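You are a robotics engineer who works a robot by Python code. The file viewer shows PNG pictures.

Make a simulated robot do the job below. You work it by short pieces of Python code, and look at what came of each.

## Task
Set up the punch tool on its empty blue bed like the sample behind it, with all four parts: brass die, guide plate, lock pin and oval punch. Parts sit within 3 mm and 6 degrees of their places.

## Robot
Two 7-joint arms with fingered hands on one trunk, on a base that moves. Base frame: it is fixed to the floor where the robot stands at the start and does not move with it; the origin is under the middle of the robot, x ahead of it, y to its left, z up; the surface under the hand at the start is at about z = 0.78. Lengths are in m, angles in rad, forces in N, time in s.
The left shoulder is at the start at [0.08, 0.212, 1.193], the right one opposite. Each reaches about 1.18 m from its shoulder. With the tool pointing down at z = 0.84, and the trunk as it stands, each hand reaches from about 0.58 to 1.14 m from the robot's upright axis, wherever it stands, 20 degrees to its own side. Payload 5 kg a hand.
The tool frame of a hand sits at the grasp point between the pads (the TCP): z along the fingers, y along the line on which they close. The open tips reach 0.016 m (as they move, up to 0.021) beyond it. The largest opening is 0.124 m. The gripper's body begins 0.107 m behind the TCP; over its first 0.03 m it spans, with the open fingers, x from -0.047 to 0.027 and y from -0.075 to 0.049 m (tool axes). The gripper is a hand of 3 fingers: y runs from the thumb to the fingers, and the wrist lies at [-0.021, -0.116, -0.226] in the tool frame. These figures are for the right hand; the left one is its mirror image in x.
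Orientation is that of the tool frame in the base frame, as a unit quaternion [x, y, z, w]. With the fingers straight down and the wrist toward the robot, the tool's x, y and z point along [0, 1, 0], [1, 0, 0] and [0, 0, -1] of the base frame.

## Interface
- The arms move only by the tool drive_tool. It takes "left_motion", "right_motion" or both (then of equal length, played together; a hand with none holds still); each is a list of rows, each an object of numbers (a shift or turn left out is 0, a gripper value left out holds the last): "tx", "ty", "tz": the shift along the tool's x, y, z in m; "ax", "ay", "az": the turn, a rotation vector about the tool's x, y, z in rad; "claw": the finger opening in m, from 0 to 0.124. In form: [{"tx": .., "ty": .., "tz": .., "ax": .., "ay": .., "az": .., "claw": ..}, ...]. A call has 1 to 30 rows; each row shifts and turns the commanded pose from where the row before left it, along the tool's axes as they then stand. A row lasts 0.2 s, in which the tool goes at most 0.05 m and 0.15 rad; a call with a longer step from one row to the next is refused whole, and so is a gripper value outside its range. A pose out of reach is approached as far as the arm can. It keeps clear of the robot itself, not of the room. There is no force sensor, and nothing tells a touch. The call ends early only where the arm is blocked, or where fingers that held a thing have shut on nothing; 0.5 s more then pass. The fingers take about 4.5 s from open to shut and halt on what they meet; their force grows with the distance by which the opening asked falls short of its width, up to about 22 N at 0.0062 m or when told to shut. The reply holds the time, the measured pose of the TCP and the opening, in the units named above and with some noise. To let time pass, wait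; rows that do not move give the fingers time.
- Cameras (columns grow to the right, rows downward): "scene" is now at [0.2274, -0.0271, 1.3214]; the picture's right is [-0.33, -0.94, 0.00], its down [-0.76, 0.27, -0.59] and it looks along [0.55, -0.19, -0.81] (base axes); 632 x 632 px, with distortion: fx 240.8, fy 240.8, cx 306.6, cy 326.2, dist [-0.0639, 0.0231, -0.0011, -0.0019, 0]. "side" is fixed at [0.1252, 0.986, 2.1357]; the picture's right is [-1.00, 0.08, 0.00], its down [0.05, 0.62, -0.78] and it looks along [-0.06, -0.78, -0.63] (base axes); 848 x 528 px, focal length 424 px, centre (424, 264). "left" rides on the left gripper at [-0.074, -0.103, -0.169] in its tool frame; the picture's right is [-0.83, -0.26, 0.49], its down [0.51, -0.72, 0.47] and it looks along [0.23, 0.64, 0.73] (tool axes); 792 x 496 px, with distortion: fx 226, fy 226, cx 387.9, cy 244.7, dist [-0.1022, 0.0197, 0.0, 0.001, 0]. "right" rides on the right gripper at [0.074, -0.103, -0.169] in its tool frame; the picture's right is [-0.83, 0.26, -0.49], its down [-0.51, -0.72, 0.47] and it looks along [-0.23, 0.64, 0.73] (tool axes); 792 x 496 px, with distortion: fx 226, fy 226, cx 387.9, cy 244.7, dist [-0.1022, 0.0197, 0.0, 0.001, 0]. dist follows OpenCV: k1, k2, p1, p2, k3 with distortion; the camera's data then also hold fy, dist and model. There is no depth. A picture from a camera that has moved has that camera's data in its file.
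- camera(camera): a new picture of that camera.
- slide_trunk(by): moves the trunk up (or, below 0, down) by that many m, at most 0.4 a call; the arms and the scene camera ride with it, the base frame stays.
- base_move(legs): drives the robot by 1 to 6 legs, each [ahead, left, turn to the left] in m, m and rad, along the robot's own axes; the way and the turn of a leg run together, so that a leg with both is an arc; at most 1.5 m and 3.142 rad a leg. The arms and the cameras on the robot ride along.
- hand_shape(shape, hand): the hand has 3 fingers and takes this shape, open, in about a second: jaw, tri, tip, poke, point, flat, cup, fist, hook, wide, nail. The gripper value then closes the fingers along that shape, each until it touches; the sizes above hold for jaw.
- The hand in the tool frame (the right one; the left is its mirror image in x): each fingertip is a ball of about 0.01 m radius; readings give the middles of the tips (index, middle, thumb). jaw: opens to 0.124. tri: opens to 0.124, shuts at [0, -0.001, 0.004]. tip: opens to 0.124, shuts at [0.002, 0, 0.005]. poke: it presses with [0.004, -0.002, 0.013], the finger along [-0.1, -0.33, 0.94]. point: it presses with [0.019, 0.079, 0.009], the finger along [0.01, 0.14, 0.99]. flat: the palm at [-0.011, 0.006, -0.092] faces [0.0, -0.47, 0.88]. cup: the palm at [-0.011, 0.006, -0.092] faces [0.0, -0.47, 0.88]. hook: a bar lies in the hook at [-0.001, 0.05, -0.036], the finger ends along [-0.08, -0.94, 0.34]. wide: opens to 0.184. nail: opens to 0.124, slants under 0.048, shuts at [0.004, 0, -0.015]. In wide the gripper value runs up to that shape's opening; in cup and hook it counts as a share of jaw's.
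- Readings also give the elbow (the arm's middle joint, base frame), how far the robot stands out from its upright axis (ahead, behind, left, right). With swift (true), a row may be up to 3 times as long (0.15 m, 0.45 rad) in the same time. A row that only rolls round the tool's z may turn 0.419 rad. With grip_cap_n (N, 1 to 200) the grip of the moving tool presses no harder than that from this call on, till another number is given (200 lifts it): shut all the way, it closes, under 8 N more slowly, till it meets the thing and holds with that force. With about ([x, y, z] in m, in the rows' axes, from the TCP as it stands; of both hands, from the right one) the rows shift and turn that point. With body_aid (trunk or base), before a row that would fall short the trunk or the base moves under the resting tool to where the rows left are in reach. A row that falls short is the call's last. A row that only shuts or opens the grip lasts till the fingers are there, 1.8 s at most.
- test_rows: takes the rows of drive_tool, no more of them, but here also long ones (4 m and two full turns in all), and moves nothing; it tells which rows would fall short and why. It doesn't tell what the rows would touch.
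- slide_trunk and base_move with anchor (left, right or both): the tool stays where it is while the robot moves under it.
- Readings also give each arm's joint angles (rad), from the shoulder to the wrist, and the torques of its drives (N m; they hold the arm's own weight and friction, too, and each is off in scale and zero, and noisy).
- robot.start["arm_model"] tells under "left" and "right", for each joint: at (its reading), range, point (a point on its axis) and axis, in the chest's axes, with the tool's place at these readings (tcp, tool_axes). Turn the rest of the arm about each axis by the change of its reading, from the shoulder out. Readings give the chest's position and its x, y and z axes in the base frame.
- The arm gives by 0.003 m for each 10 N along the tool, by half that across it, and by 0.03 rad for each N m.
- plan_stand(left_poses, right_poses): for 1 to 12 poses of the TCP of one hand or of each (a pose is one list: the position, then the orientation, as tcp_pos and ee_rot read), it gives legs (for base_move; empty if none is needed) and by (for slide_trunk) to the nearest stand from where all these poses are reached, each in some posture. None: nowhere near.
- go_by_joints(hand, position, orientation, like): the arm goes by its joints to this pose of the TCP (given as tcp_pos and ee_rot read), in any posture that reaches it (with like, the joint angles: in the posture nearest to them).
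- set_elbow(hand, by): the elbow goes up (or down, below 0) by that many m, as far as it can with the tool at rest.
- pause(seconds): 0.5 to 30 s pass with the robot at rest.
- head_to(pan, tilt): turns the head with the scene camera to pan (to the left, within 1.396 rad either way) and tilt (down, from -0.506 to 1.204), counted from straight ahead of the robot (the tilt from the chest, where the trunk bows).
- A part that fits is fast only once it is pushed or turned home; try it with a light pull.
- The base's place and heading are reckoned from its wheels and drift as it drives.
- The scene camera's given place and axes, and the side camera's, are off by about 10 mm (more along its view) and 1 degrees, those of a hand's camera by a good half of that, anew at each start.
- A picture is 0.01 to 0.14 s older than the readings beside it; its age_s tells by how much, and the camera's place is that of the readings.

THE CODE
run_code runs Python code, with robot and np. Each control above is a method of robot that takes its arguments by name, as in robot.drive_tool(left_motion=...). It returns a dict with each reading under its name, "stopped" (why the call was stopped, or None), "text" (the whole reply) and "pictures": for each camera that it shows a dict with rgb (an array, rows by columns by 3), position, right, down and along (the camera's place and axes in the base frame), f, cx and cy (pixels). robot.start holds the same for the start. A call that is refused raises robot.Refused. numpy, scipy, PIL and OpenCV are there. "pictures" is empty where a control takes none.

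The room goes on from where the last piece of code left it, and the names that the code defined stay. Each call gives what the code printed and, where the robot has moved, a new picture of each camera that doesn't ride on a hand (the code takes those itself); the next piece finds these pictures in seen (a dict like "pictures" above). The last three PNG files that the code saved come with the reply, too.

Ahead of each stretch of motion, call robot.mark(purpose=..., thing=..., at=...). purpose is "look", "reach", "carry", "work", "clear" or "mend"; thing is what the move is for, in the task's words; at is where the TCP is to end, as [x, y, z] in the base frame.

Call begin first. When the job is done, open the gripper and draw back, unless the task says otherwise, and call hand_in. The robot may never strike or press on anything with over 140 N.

Request:
begin()

```text
The code runs in /workdir/runs/start0.
time_s: 0.0
left_tcp_pos: [0.8077, 0.2839, 1.0864]
left_ee_rot: [0.708, 0.706, 0.0, 0.0]
left_gripper_width: 0.1234
left_shape: jaw
left_fingertips: [[-0.0084, 0.0709, 0.0043], [0.016, 0.0714, 0.0053], [-0.0005, -0.073, 0.0012]]
left_joint angles: [1.436, 0.344, -0.103, 1.794, 0.396, -2.002, 0.187]
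left_joint torques: [44.59, 6.68, 7.16, 7.51, -0.04, 1.21, 0.19]
left_elbow: [0.4572, 0.3684, 0.9409]
right_tcp_pos: [0.6782, -0.2544, 1.0829]
right_ee_rot: [0.707, 0.707, 0.0, -0.001]
right_gripper_width: 0.1237
right_shape: jaw
right_fingertips: [[0.0087, 0.0709, 0.0041], [-0.0163, 0.0719, 0.0052], [0.0002, -0.0721, 0.0023]]
right_joint angles: [1.391, 0.686, -0.323, 2.155, 0.806, -2.005, 0.658]
right_joint torques: [35.13, 12.35, 11.06, 2.12, -0.5, 0.94, 0.21]
right_elbow: [0.39, -0.5068, 0.973]
trunk travel left (down, up): [-0.388, 0.175]
robot x, y, heading: [0.0021, -0.0046, 0.003]
stands out: [0.904, 0.275, 0.447, 0.6]
chest position: [0.063, 0.0005, 1.2049]
chest axes: [[0.862, 0.0, -0.5068], [0.0, 1.0, 0.0], [0.5068, 0.0, 0.862]]
head pan, tilt: [-0.337, 0.942]
at 0 s; pictures: scene, side
```

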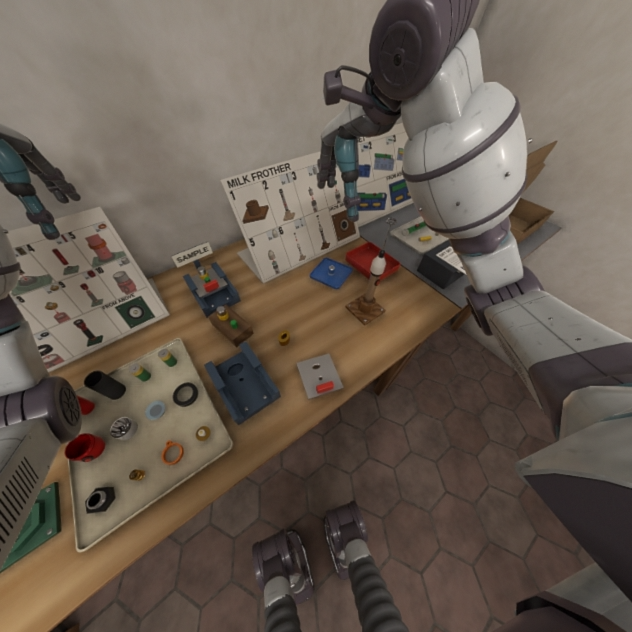

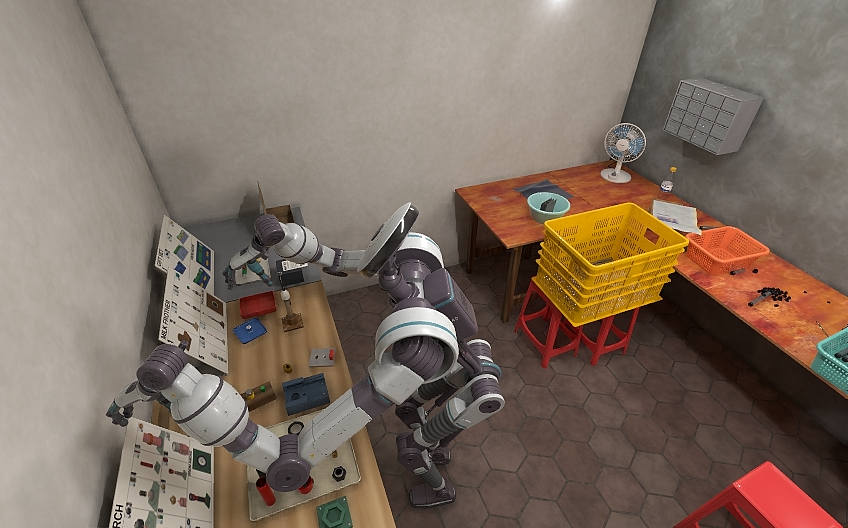

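```python
from PIL import Image
import cv2, json
print(robot.start.keys())
print(robot.start['arm_model'])
P={}
for c in ['scene','left','right']:
    r=robot.camera(camera=c)
    P[c]=r['pictures'][c]
    print({k:v for k,v in P[c].items() if k!='rgb'})
def crop(p,box,s,name):
    im=Image.fromarray(p['rgb'] if isinstance(p,dict) else p).crop(box)
    im=im.resize((int(im.width*s),int(im.height*s)),Image.BICUBIC); im.save(name)
crop(P['scene'],(160,230,380,440),5,'a.png')
crop(P['left'],(0,0,792,496),2,'b.png')
crop(P['right'],(0,0,792,496),2,'c.png')
```

```text
dict_keys(['stopped', 'text', 'time_s', 'left_tcp_pos', 'left_ee_rot', 'left_gripper_width', 'left_shape', 'left_fingertips', 'left_joint angles', 'left_joint torques', 'left_elbow', 'right_tcp_pos', 'right_ee_rot', 'right_gripper_width', 'right_shape', 'right_fingertips', 'right_joint angles', 'right_joint torques', 'right_elbow', 'trunk travel left (down, up)', 'robot x, y, heading', 'stands out', 'chest position', 'chest axes', 'head pan, tilt', 'pictures', 'arm_model'])
{'left': {'at': [1.43623, 0.34313, -0.1028, 1.79455, 0.39549, -2.00207, 0.18692], 'range': [[-1.15192, 2.96706], [-0.40143, 2.56563], [-2.56563, 2.56563], [0.03491, 2.51327], [-2.86234, 2.86234], [-2.00713, 2.00713], [-3.00197, 3.00197]], 'point': [[0.02, 0.1279, 0.0], [0.02, 0.2117, 0.0], [0.1539, 0.26, -0.0181], [0.4724, 0.3692, -0.0252], [0.5003, 0.3564, 0.1173], [0.4873, 0.3056, 0.413], [0.538, 0.3056, 0.3919]], 'axis': [[0.0, -1.0, 0.0], [0.1342, 0.0, 0.991], [-0.9332, -0.3365, 0.1263], [0.3179, -0.9367, -0.1467], [0.0435, 0.169, -0.9847], [-0.0716, -0.9825, -0.1718], [-0.9234, 0.0002, 0.3837]], 'slides': [False, False, False, False, False, False, False], 'tcp': [0.7013, 0.2842, 0.2772], 'tool_axes': [[0.0003, 1.0, 0.0002], [0.8622, -0.0003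, 0.5066], [0.5066, 0.0, -0.8622]]}, 'right': {'at': [1.39033, 0.68679, -0.32289, 2.15618, 0.80652, -2.00573, 0.65886], 'range': [[-1.15192, 2.96706], [-0.40143, 2.56563], [-2.56563, 2.56563], [0.03491, 2.51327], [-2.86234, 2.86234], [-2.00713, 2.00713], [-3.00197, 3.00197]], 'point': [[0.02, -0.128, 0.0], [0.02, -0.2117, 0.0], [0.1292, -0.3027, -0.0199], [0.3972, -0.5062, -0.0342], [0.4112, -0.4419, 0.0959], [0.3771, -0.2753, 0.3434], [0.4279, -0.2753, 0.3223]], 'axis': [[0.0, -1.0, 0.0], [-0.1795, 0.0, -0.9838], [0.7608, -0.634, -0.1388], [-0.5345, -0.7334, 0.4201], [-0.1135, 0.5548, 0.8242], [0.2347, -0.7911, 0.5649], [0.9234, -0.0002, -0.3839]], 'slides': [False, False, False, False, False, False, False], 'tcp': [0.5912, -0.254, 0.2076], 'tool_axes': [[0.0004, 1.0, 0.0005], [0.8623, -0.0006, 0.5064], [0.5064, 0.0002, -0.8623]]}}
{'position': array([ 0.2274, -0.0271,  1.3214]), 'right': array([-0.3298, -0.944 ,  0.    ]), 'down': array([-0.7641,  0.2669, -0.5873]), 'along': array([ 0.5544, -0.1937, -0.8094]), 'f': 240.8, 'cx': 306.6, 'cy': 326.2, 'fy': 240.8, 'dist': array([-0.0639,  0.0231, -0.0011, -0.0019,  0.    ]), 'model': 'radial', 'age_s': 0.041}
{'position': array([0.7039, 0.2115, 1.2562]), 'right': array([-0.2615, -0.8303, -0.4923]), 'down': array([-0.7215,  0.5069, -0.4717]), 'along': array([ 0.6411,  0.2319, -0.7315]), 'f': 226.0, 'cx': 387.9, 'cy': 244.7, 'fy': 226.0, 'dist': array([-0.1022,  0.0197,  0.    ,  0.001 ,  0.    ]), 'model': 'radial', 'age_s': 0.03}
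{'position': array([ 0.5766, -0.1785,  1.2527]), 'right': array([ 0.2615, -0.8294,  0.4936]), 'down': array([-0.7218, -0.5076, -0.4704]), 'along': array([ 0.6407, -0.2333, -0.7315]), 'f': 226.0, 'cx': 387.9, 'cy': 244.7, 'fy': 226.0, 'dist': array([-0.1022,  0.0197,  0.    ,  0.001 ,  0.    ]), 'model': 'radial', 'age_s': 0.034}
at 0 s; pictures: a.png, b.png, c.png
```

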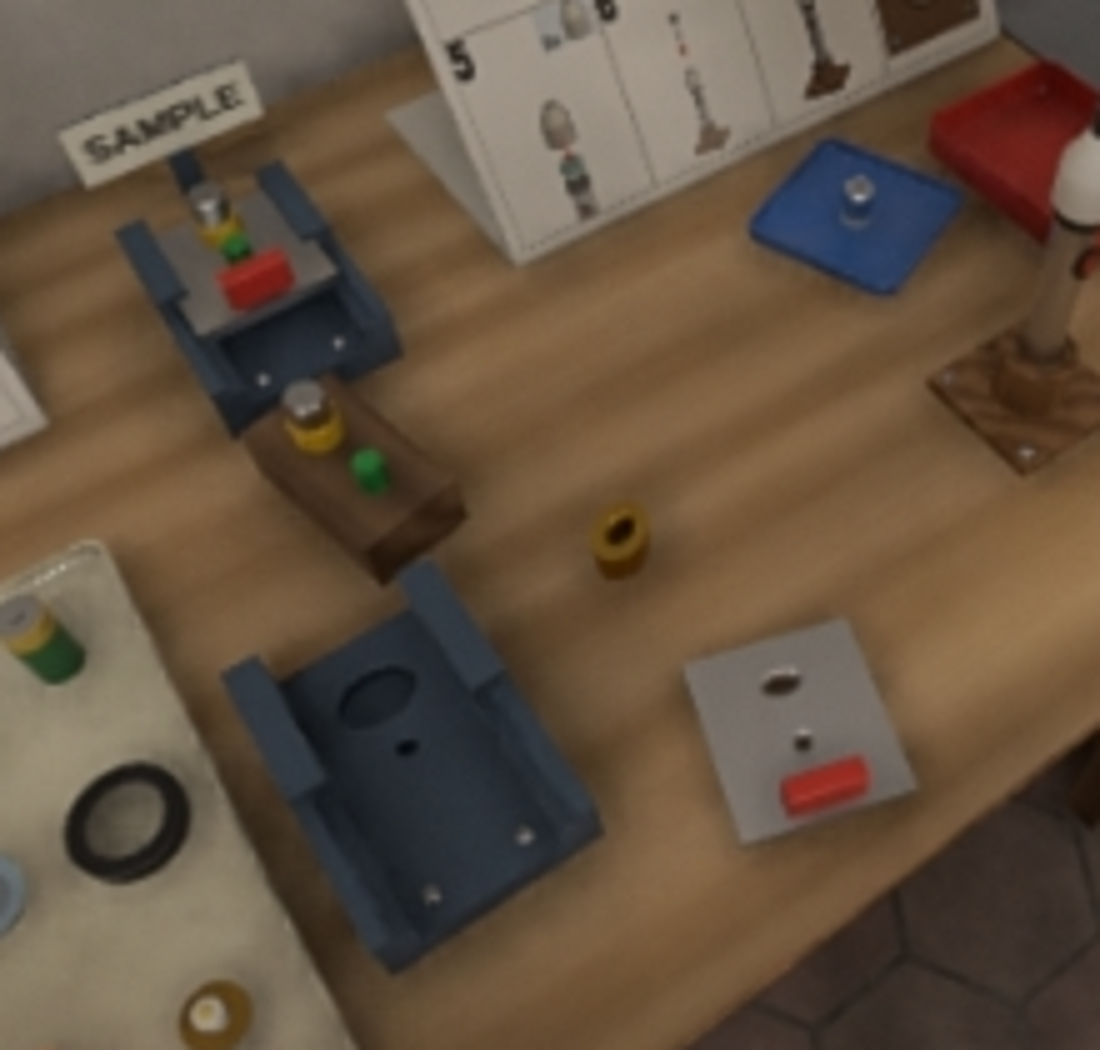

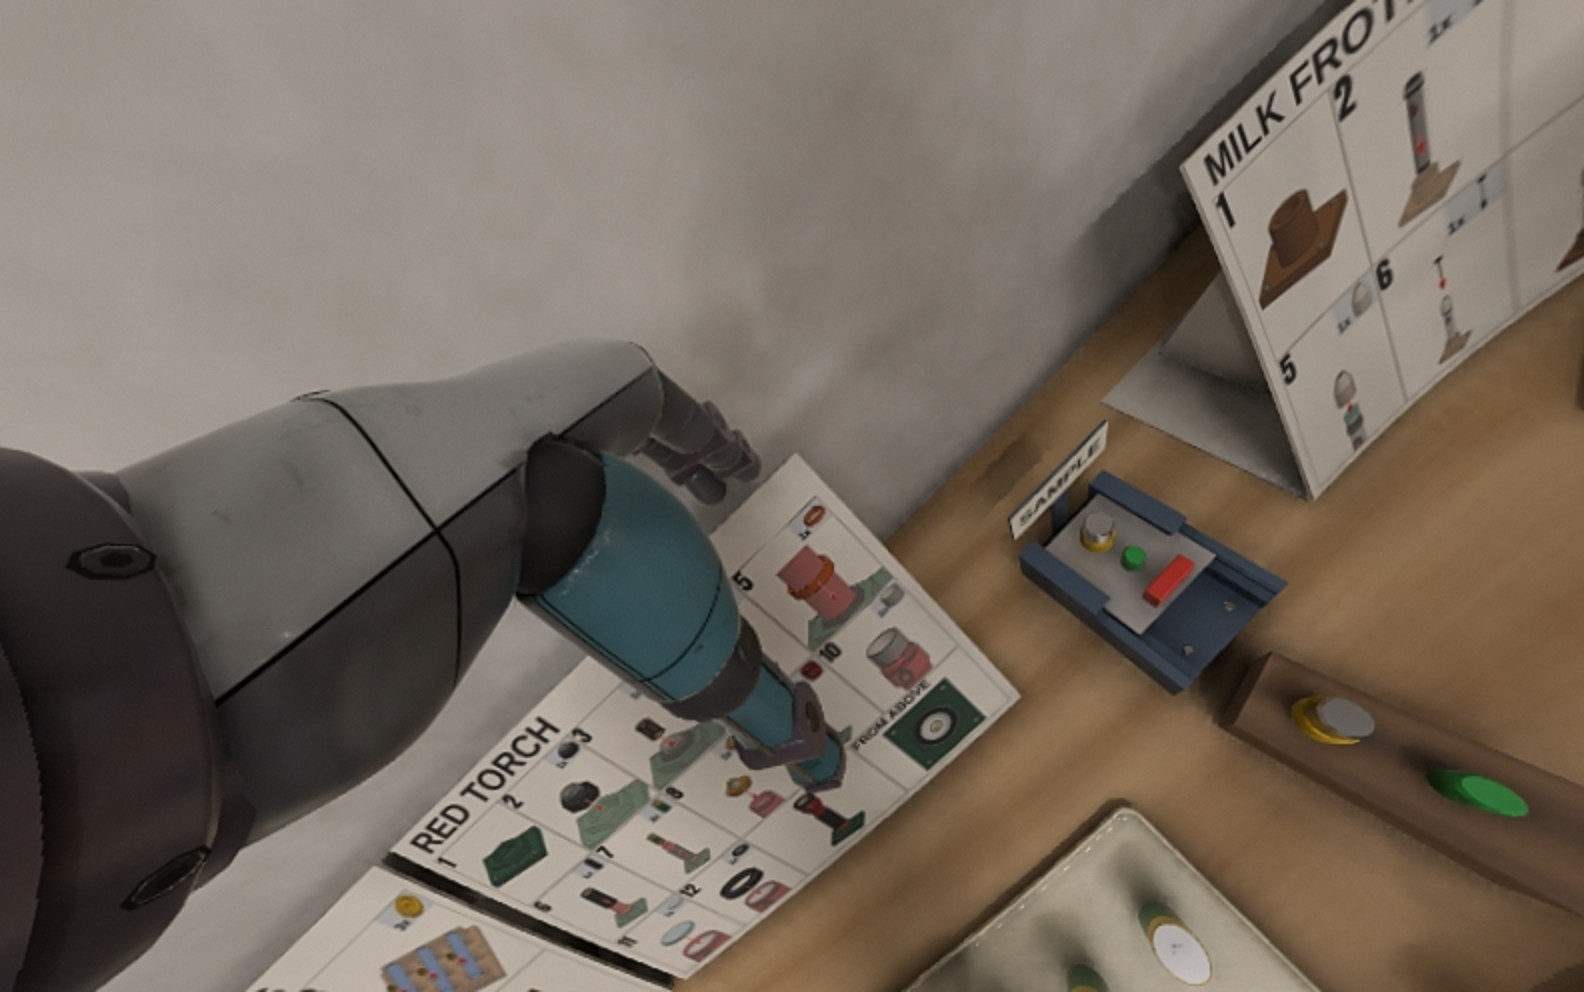

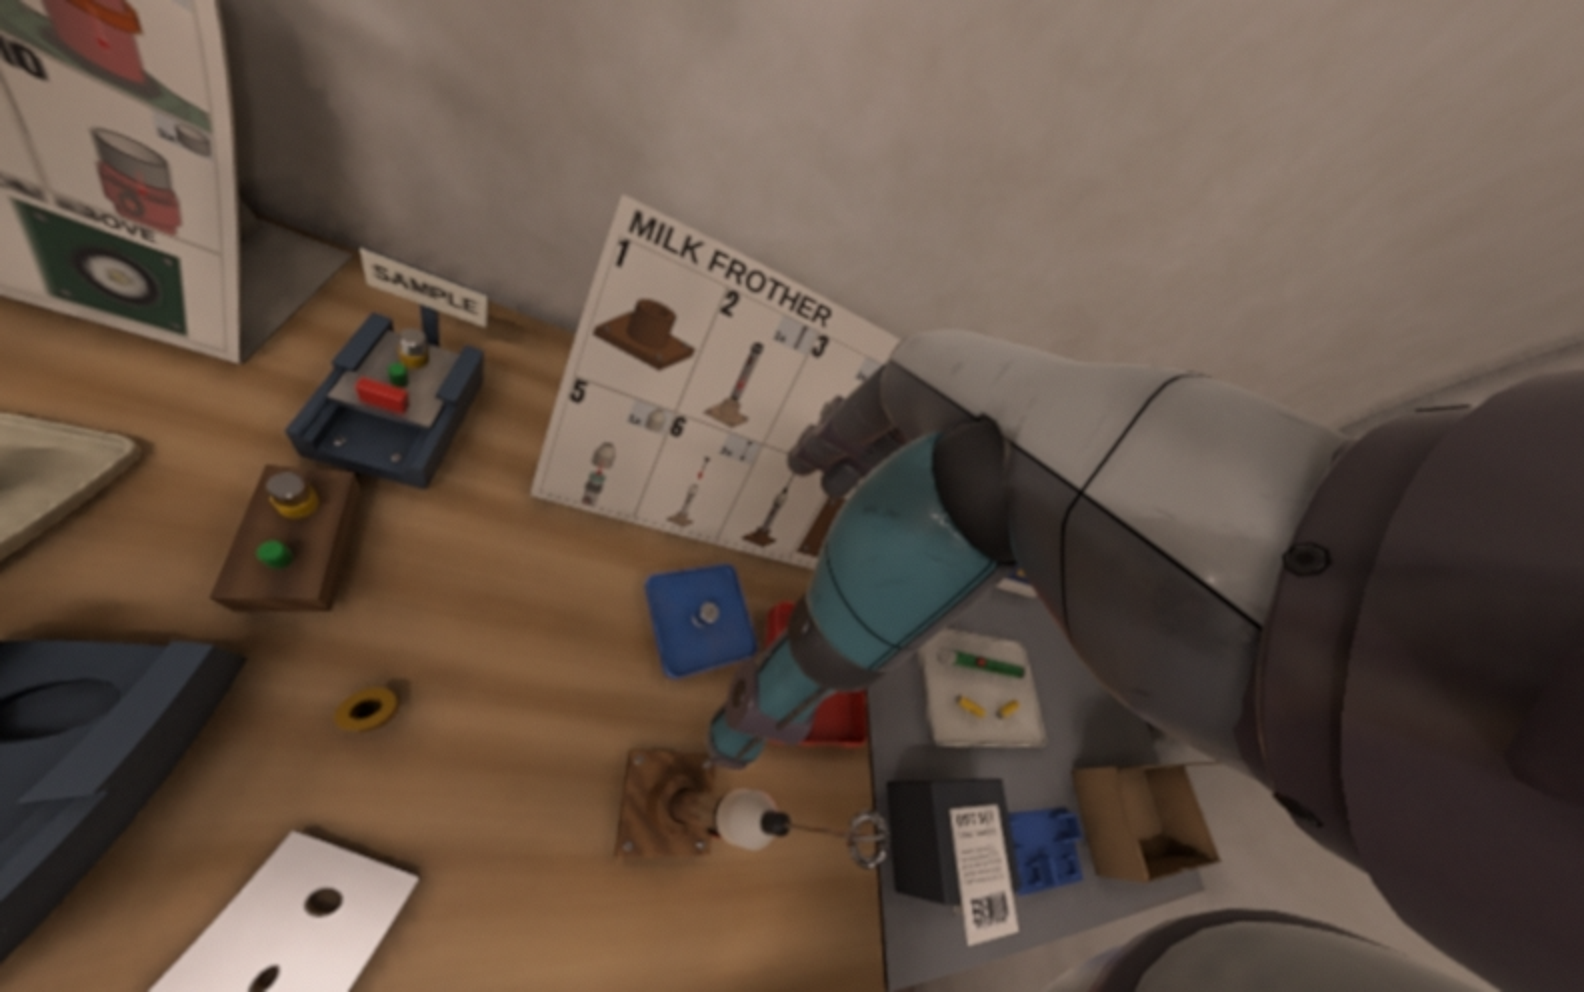

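```python
from scipy.spatial.transform import Rotation as Rot
from scipy.optimize import least_squares
from PIL import ImageDraw
np.set_printoptions(precision=4,suppress=True,linewidth=160)
def shot(c,n=6):
    ps=[robot.camera(camera=c) for i in range(n)]
    p=dict(ps[-1]['pictures'][c])
    p['rgb']=np.mean([q['pictures'][c]['rgb'].astype(float) for q in ps],0).round().astype(np.uint8)
    for k in ['position','right','down','along']:
        p[k]=np.mean([q['pictures'][c][k] for q in ps],0)
    p['name']=c
    p['read']=ps[-1]
    p['reads']=[{k:v for k,v in q.items() if k!='pictures'} for q in ps]
    return p
def camR(p):
    M=np.array([p['right'],p['down'],p['along']]).T
    u,s,vt=np.linalg.svd(M); return u@vt
def dist_of(p): return np.array(p.get('dist',np.zeros(5)),float)
def proj(p,X):
    X=np.asarray(X,float); sh=X.shape[:-1]
    Y=(X.reshape(-1,3)-p['position'])@camR(p)
    x=Y[:,0]/Y[:,2]; y=Y[:,1]/Y[:,2]
    k1,k2,p1,p2,k3=dist_of(p)
    r2=x*x+y*y; g=1+k1*r2+k2*r2**2+k3*r2**3
    xd=x*g+2*p1*x*y+p2*(r2+2*x*x); yd=y*g+p1*(r2+2*y*y)+2*p2*x*y
    uv=np.stack([p['f']*xd+p['cx'],p.get('fy',p['f'])*yd+p['cy']],-1)
    uv[Y[:,2]<=0.005]=-1e4
    return uv.reshape(sh+(2,))
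def ray(p,uv):
    uv=np.asarray(uv,float)
    xd=(uv[...,0]-p['cx'])/p['f']; yd=(uv[...,1]-p['cy'])/p.get('fy',p['f'])
    k1,k2,p1,p2,k3=dist_of(p)
    x=xd.copy(); y=yd.copy()
    for i in range(200):
        r2=x*x+y*y; g=1+k1*r2+k2*r2**2+k3*r2**3
        ex=x*g+2*p1*x*y+p2*(r2+2*x*x)-xd; ey=y*g+p1*(r2+2*y*y)+2*p2*x*y-yd
        x=x-0.6*ex; y=y-0.6*ey
    d=np.stack([x,y,np.ones_like(x)],-1)@camR(p).T
    return d/np.linalg.norm(d,axis=-1,keepdims=True)
def onz(p,uv,z):
    d=ray(p,uv); t=(z-p['position'][2])/d[...,2]
    return p['position']+d*t[...,None]
def tri(obs):
    A=np.zeros((3,3)); b=np.zeros(3)
    for p,uv in obs:
        d=ray(p,uv); M=np.eye(3)-np.outer(d,d); A+=M; b+=M@p['position']
    X=np.linalg.solve(A,b)
    return X,[proj(p,X)-uv for p,uv in obs]
def topview(p,z,x0,x1,y0,y1,s=4000,grid=0.02,name=None,gain=1.0):
    xs=np.arange(x1,x0,-1/s); ys=np.arange(y1,y0,-1/s)
    Xg,Yg=np.meshgrid(xs,ys,indexing='ij')
    uv=proj(p,np.stack([Xg,Yg,np.full_like(Xg,z)],-1)).astype(np.float32)
    im=cv2.remap(p['rgb'],uv[...,0],uv[...,1],cv2.INTER_CUBIC)
    im=np.clip(im.astype(float)*gain,0,255).astype(np.uint8)
    im=Image.fromarray(im); d=ImageDraw.Draw(im,'RGBA')
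    if grid:
        for x in np.arange(np.ceil(x0/grid)*grid,x1,grid):
            v=(x1-x)*s; d.line([(0,v),(im.width,v)],fill=(255,255,255,50)); d.text((2,v),'%.3f'%x,fill=(255,255,0,255))
        for y in np.arange(np.ceil(y0/grid)*grid,y1,grid):
            u=(y1-y)*s; d.line([(u,0),(u,im.height)],fill=(255,255,255,50)); d.text((u+2,2),'%.3f'%y,fill=(255,255,0,255))
    if name: im.save(name)
    return im
S0=shot('scene',10); L0=shot('left'); R0=shot('right'); D0=shot('side')
print(S0['read']['text'])
topview(S0,0.78,0.3,0.95,-0.3,0.25,2000,0.05,'a.png',1.4)
topview(R0,0.78,0.3,0.95,-0.3,0.25,2000,0.05,'b.png',1.4)
topview(L0,0.78,0.3,0.95,-0.3,0.25,2000,0.05,'c.png',1.4)
```

```text
taken
at 0 s; pictures: a.png, b.png, c.png
```

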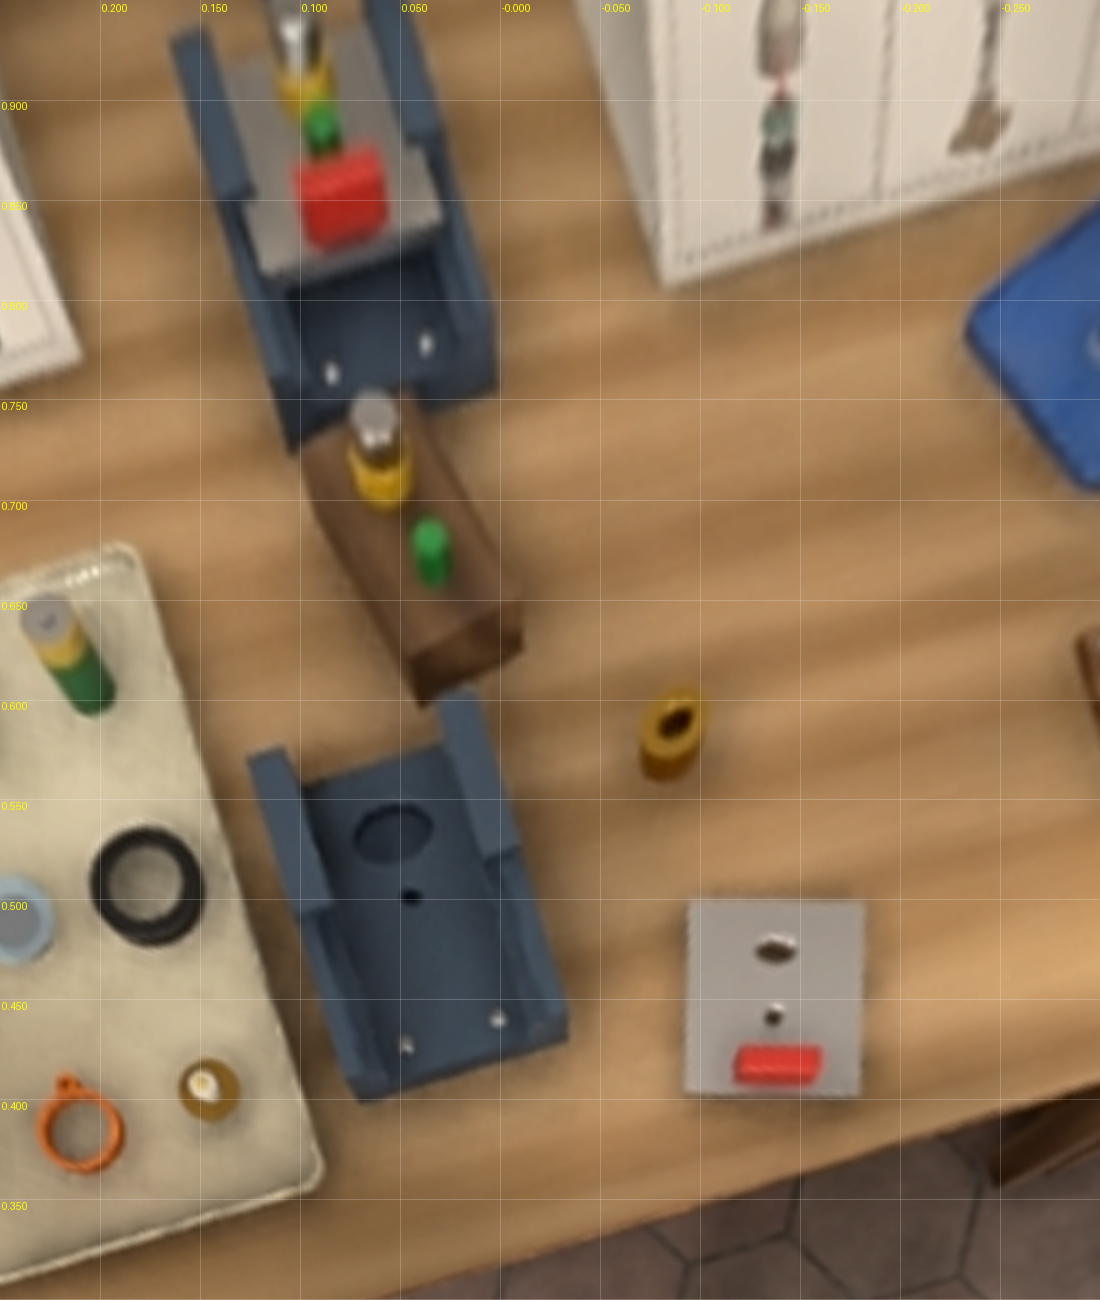

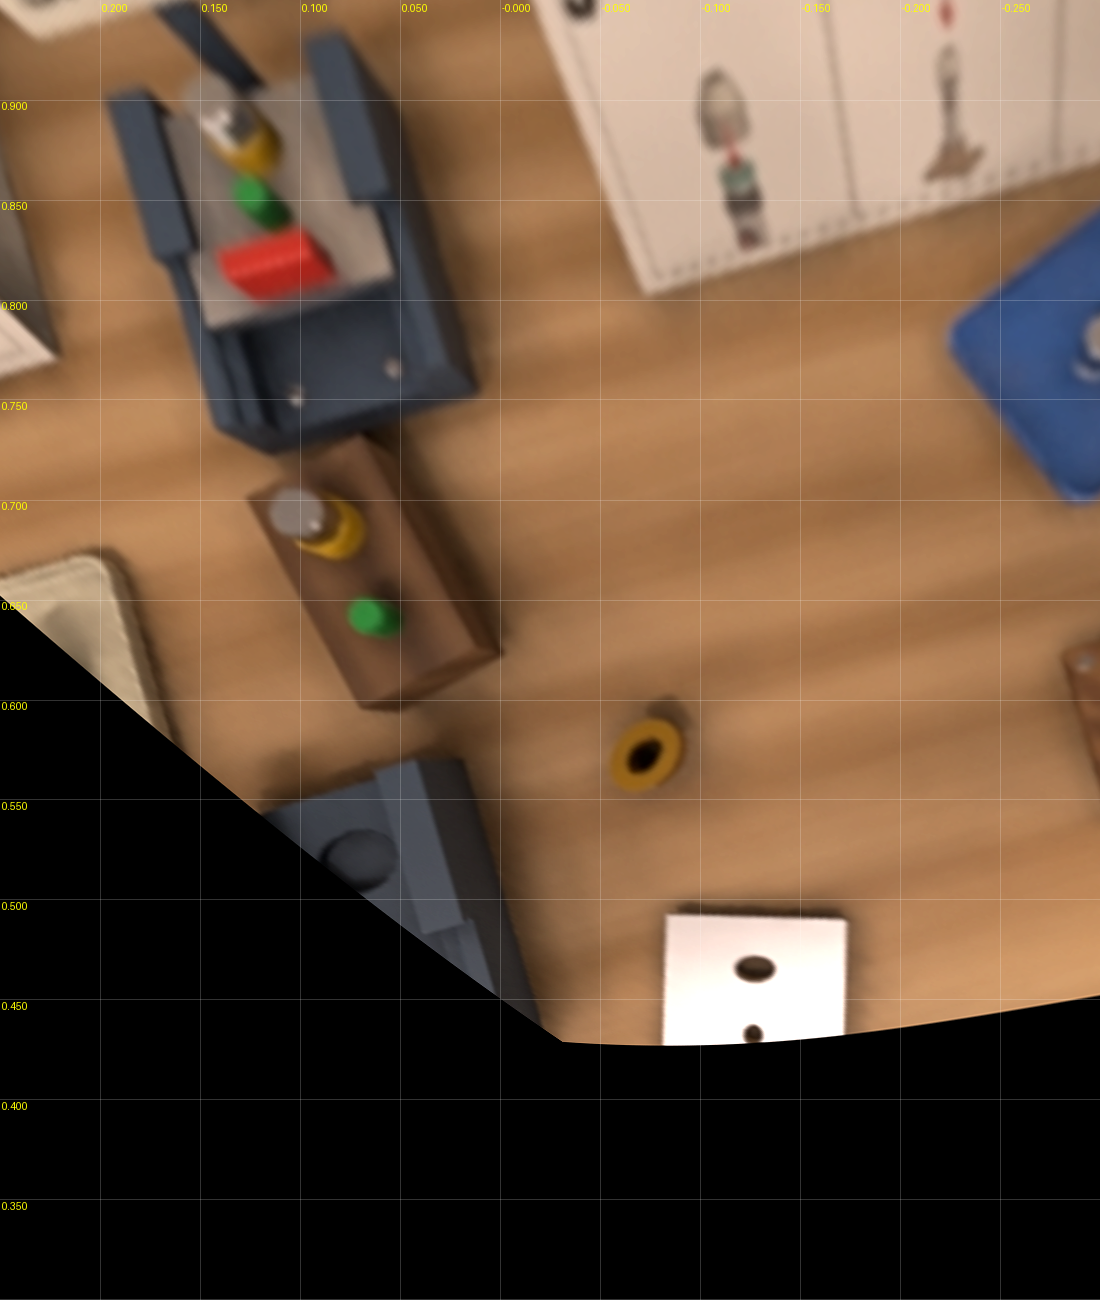

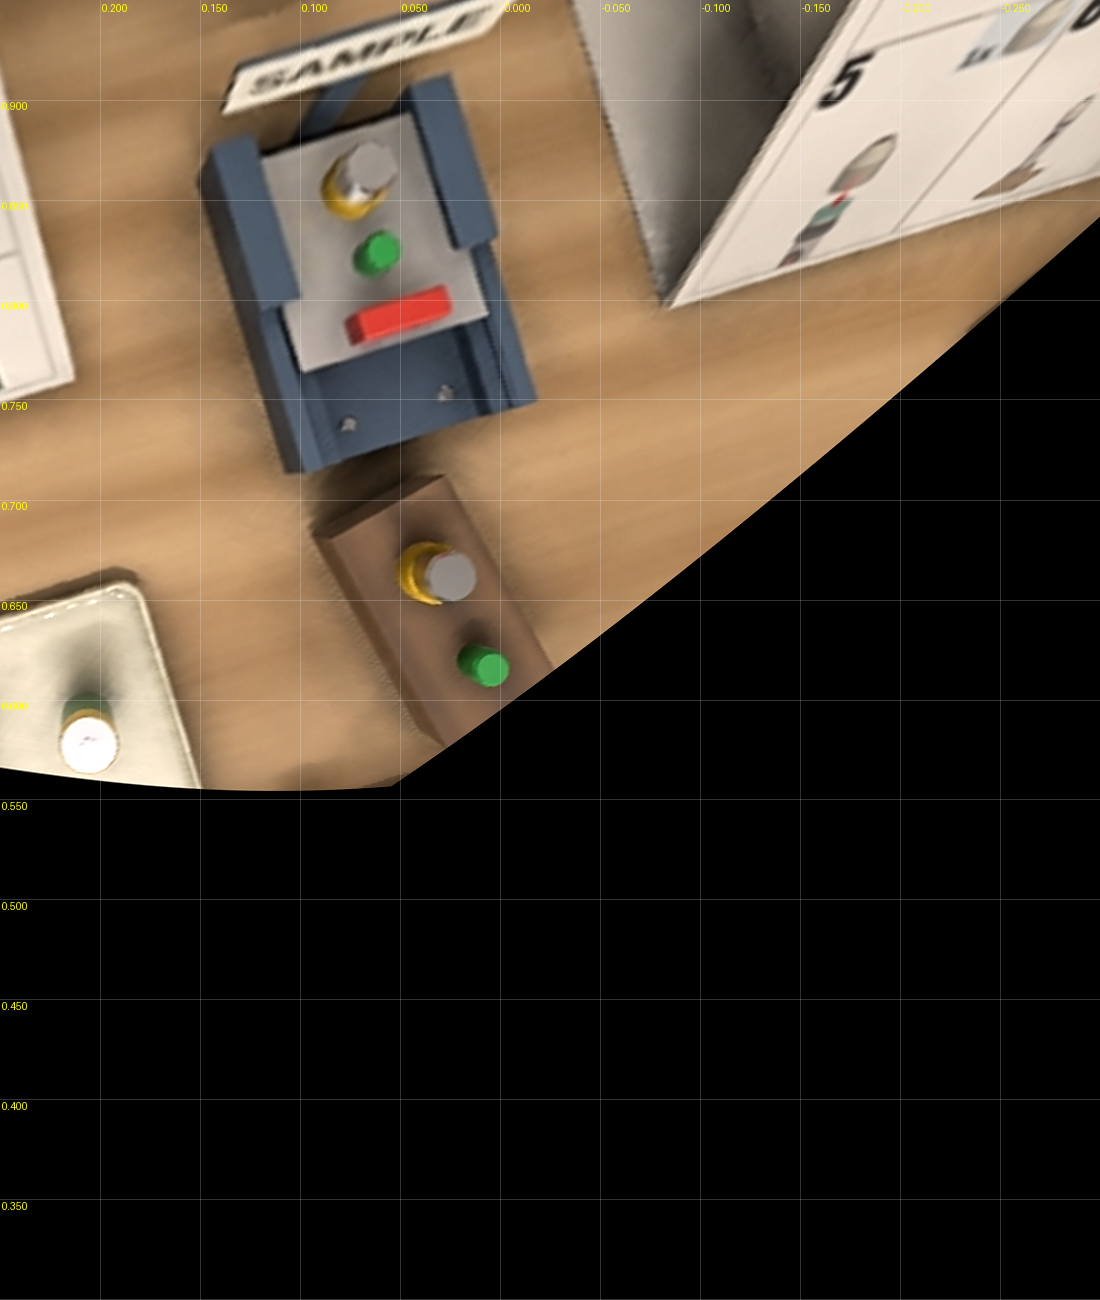

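```python
def vcam(p,X,half,size=1000,up=(0,0,1)):
    X=np.asarray(X,float); a=X-p['position']; D=np.linalg.norm(a); a/=D
    r=np.cross(a,np.array(up,float)); r/=np.linalg.norm(r); d=np.cross(a,r)
    v=dict(position=p['position'],right=r,down=d,along=a,f=size/2*D/half,cx=size/2,cy=size/2)
    u,w=np.meshgrid(np.arange(size),np.arange(size))
    dirs=((u-size/2)/v['f'])[...,None]*r+((w-size/2)/v['f'])[...,None]*d+a
    uv=proj(p,p['position']+dirs).astype(np.float32)
    v['rgb']=cv2.remap(p['rgb'],uv[...,0],uv[...,1],cv2.INTER_LANCZOS4); v['src']=p; v['map']=uv
    return v
def show(v,name,gamma=0.75,grid=100,lines=None):
    im=Image.fromarray((255*(v['rgb']/255.)**gamma).astype(np.uint8)); d=ImageDraw.Draw(im,'RGBA')
    if grid:
        for g in range(0,im.width,grid):
            d.line([(g,0),(g,8)],fill=(255,255,0,255)); d.text((g+2,8),str(g),fill=(255,255,0,255))
            d.line([(0,g),(8,g)],fill=(255,255,0,255)); d.text((10,g),str(g),fill=(255,255,0,255))
    for L in (lines or []):
        uv=proj(v,np.array(L,float).reshape(-1,3))
        if len(uv)==1: d.ellipse([uv[0,0]-3,uv[0,1]-3,uv[0,0]+3,uv[0,1]+3],outline=(255,0,255,255))
        else: d.line([tuple(x) for x in uv],fill=(0,255,255,200))
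    if name: im.save(name)
    return im
show(vcam(L0,[0.80,0.07,0.82],0.10),'a.png')
show(vcam(R0,[0.80,0.085,0.82],0.10),'b.png')
show(vcam(S0,[0.49,0.04,0.80],0.10),'c.png')
for uv in [(545,367),(515,333),(590,365),(628,350),(575,325),(535,280)]:
    print(uv,onz(D0,uv,0.0),onz(D0,uv,0.45))
```

```text
(545, 367) [-0.7482 -0.594   0.    ] [-0.5642 -0.2611  0.45  ]
(515, 333) [-0.6319 -0.8827  0.    ] [-0.4724 -0.489   0.45  ]
(590, 365) [-1.0309 -0.5871  0.    ] [-0.7873 -0.2556  0.45  ]
(628, 350) [-1.3194 -0.6833  0.    ] [-1.015  -0.3316  0.45  ]
(575, 325) [-1.0574 -0.9219  0.    ] [-0.8082 -0.5199  0.45  ]
(535, 280) [-0.9174 -1.4023  0.    ] [-0.6977 -0.8991  0.45  ]
at 0 s; pictures: a.png, b.png, c.png
```

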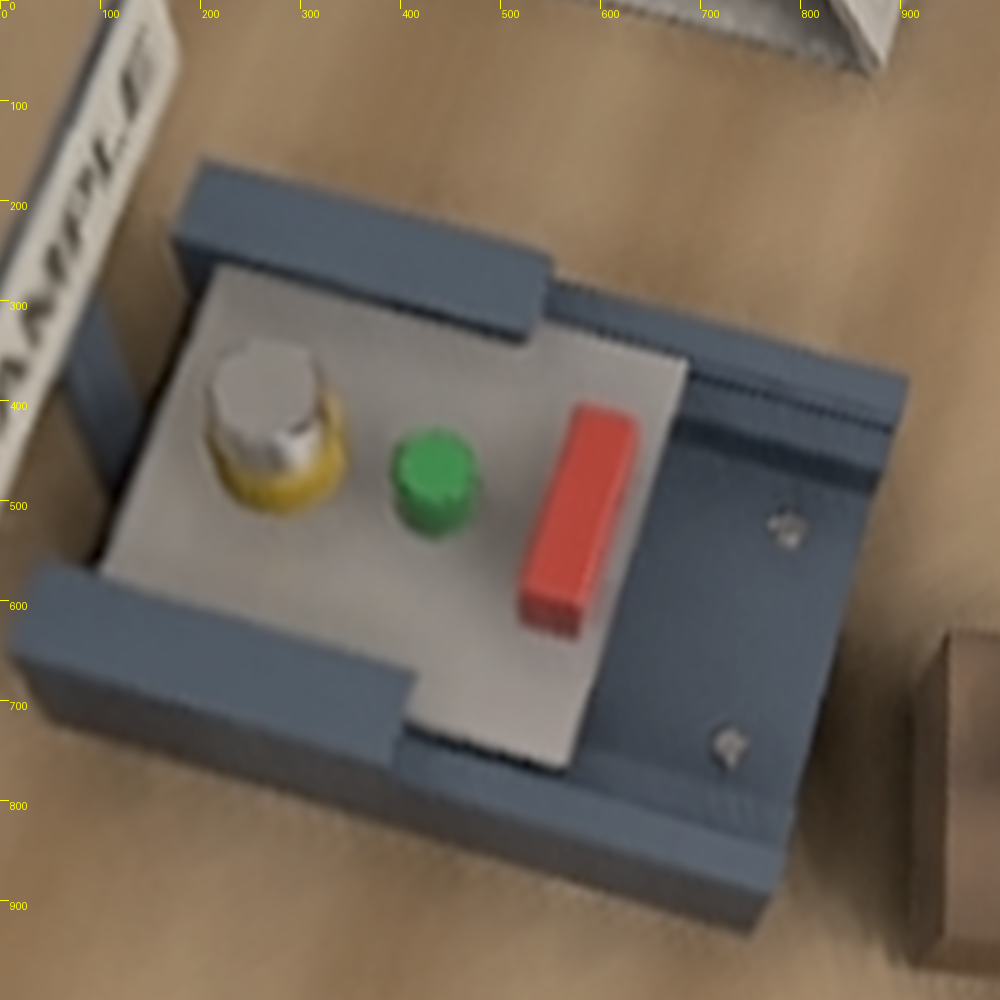

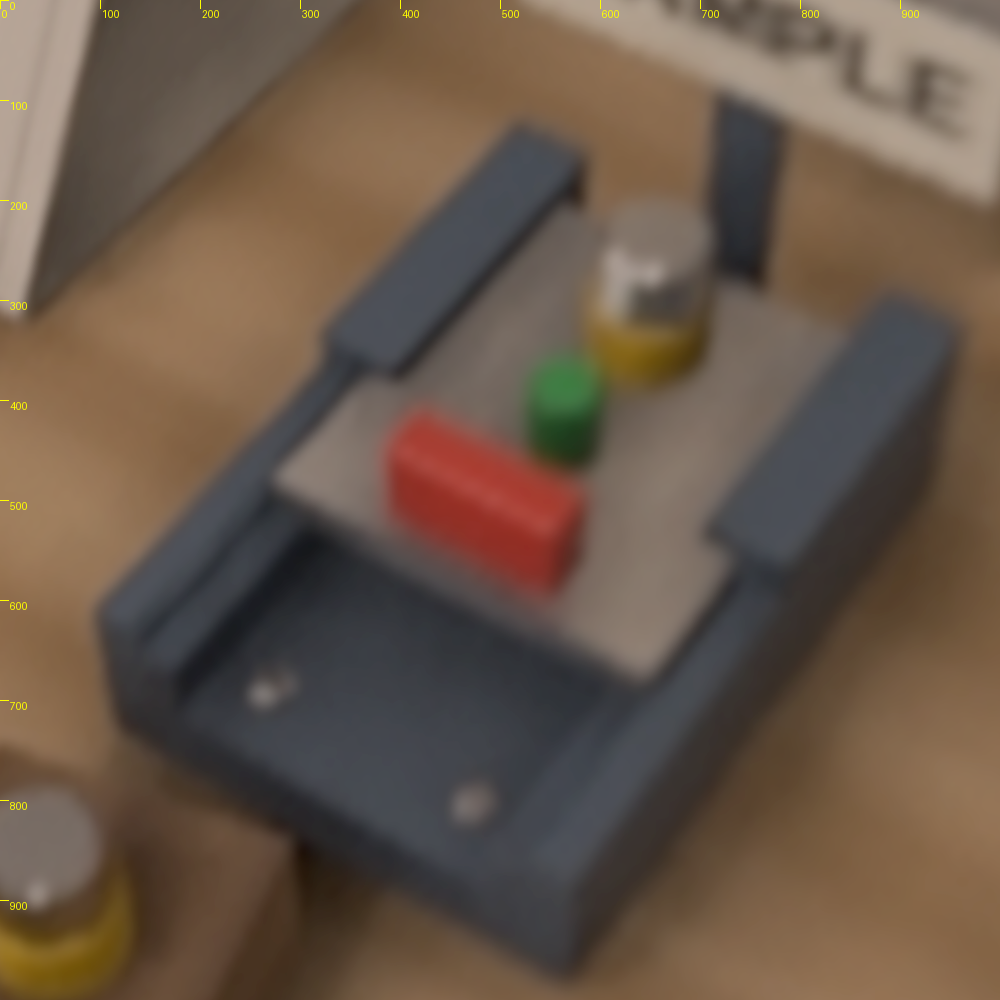

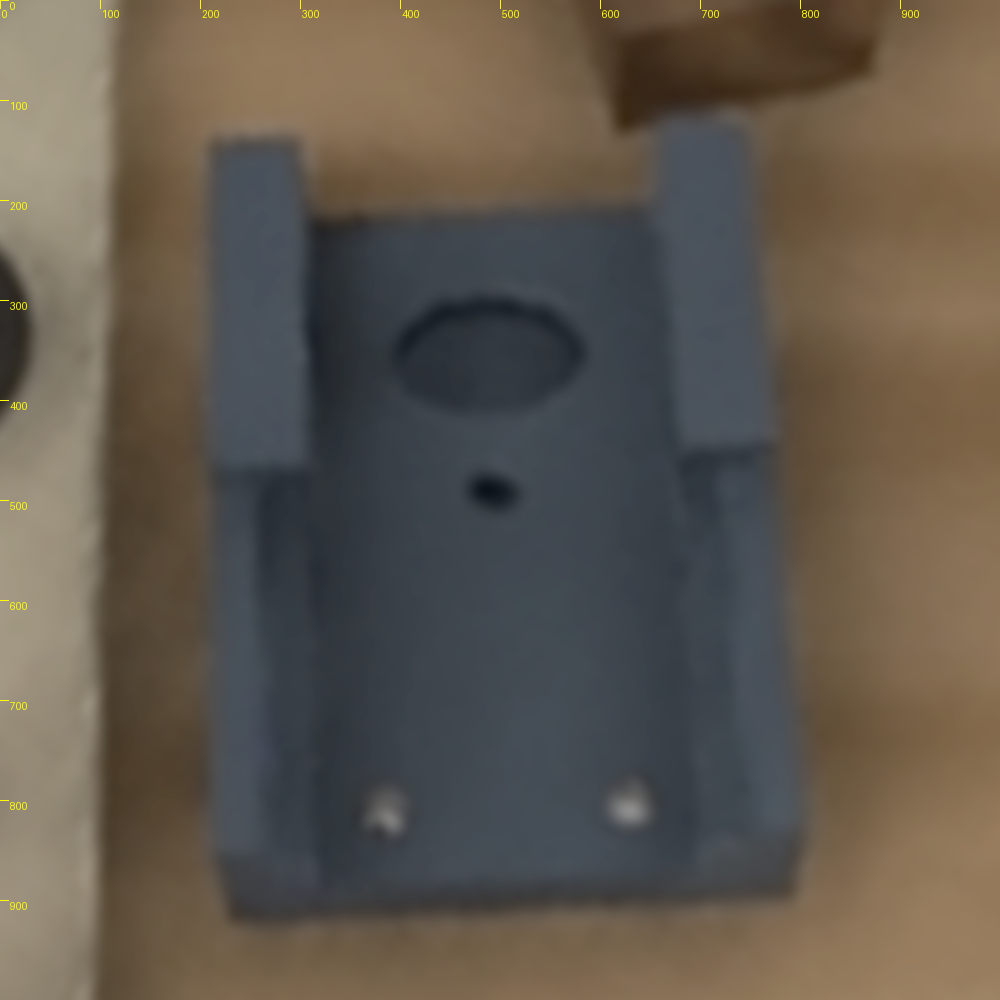

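```python
vL=vcam(L0,[0.80,0.07,0.82],0.10); vR=vcam(R0,[0.80,0.085,0.82],0.10)
pts={'lipR_far_out':((204,157),(960,322)),'lipR_far_in':((172,234),(895,290)),'lipR_near_out':((555,258),(778,562)),'lipR_near_in':((526,334),(708,530)),
'lipL_far_in':((42,563),(586,150)),'lipL_far_out':((8,648),(522,120)),'lipL_near_in':((418,673),(393,368)),'lipL_near_out':((392,762),(325,336)),
'wallR_near_out':((908,378),(566,886)),'wallL_near_out':((775,893),(98,610)),'plate_nearR':((690,363),(646,682)),'plate_nearL':((564,768),(272,476)),
'screwR':((788,528),(473,803)),'screwL':((730,746),(272,689)),'pin_top':((436,467),(566,386)),'punch_top':((264,392),(660,240))}
T={}
for k,(a,b) in pts.items():
    X,e=tri([(vL,a),(vR,b)]); T[k]=X; print(k,X,np.round(e[0]),np.round(e[1]))
show(vcam(L0,[0.655,0.045,0.82],0.07),'a.png')
show(vcam(R0,[0.66,0.055,0.82],0.07),'b.png')
show(vcam(S0,[0.66,0.045,0.82],0.07),'c.png')
```

```text
lipR_far_out [0.8883 0.0479 0.8401] [-3. -5.] [-5.  3.]
lipR_far_in [0.8853 0.0641 0.8374] [ -6. -10.] [-10.   6.]
lipR_near_out [0.817  0.0273 0.8413] [-5. -8.] [-9.  5.]
lipR_near_in [0.8136 0.043  0.8383] [-6. -9.] [-10.   6.]
lipL_far_in [0.863  0.1345 0.8387] [ -8. -11.] [-10.   6.]
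lipL_far_out [0.8587 0.151  0.8378] [ -9. -14.] [-12.   7.]
lipL_near_in [0.7918 0.1124 0.8402] [-10. -14.] [-14.   7.]
lipL_near_out [0.7867 0.1286 0.8392] [-12. -16.] [-17.   8.]
wallR_near_out [0.7463 0.0054 0.83  ] [-4. -5.] [-6.  3.]
wallL_near_out [0.7158 0.108  0.831 ] [-12. -15.] [-17.   6.]
plate_nearR [0.7844 0.0276 0.8322] [-6. -8.] [-9.  5.]
plate_nearL [0.76   0.1108 0.8334] [ -9. -13.] [-14.   6.]
screwR [0.7518 0.0386 0.8111] [-5. -7.] [-9.  4.]
screwL [0.738  0.0837 0.8113] [ -8. -11.] [-12.   5.]
pin_top [0.8094 0.08   0.8503] [ -8. -11.] [-12.   6.]
punch_top [0.8414 0.0891 0.8616] [ -8. -12.] [-12.   7.]
at 0 s; pictures: a.png, b.png, c.png
```

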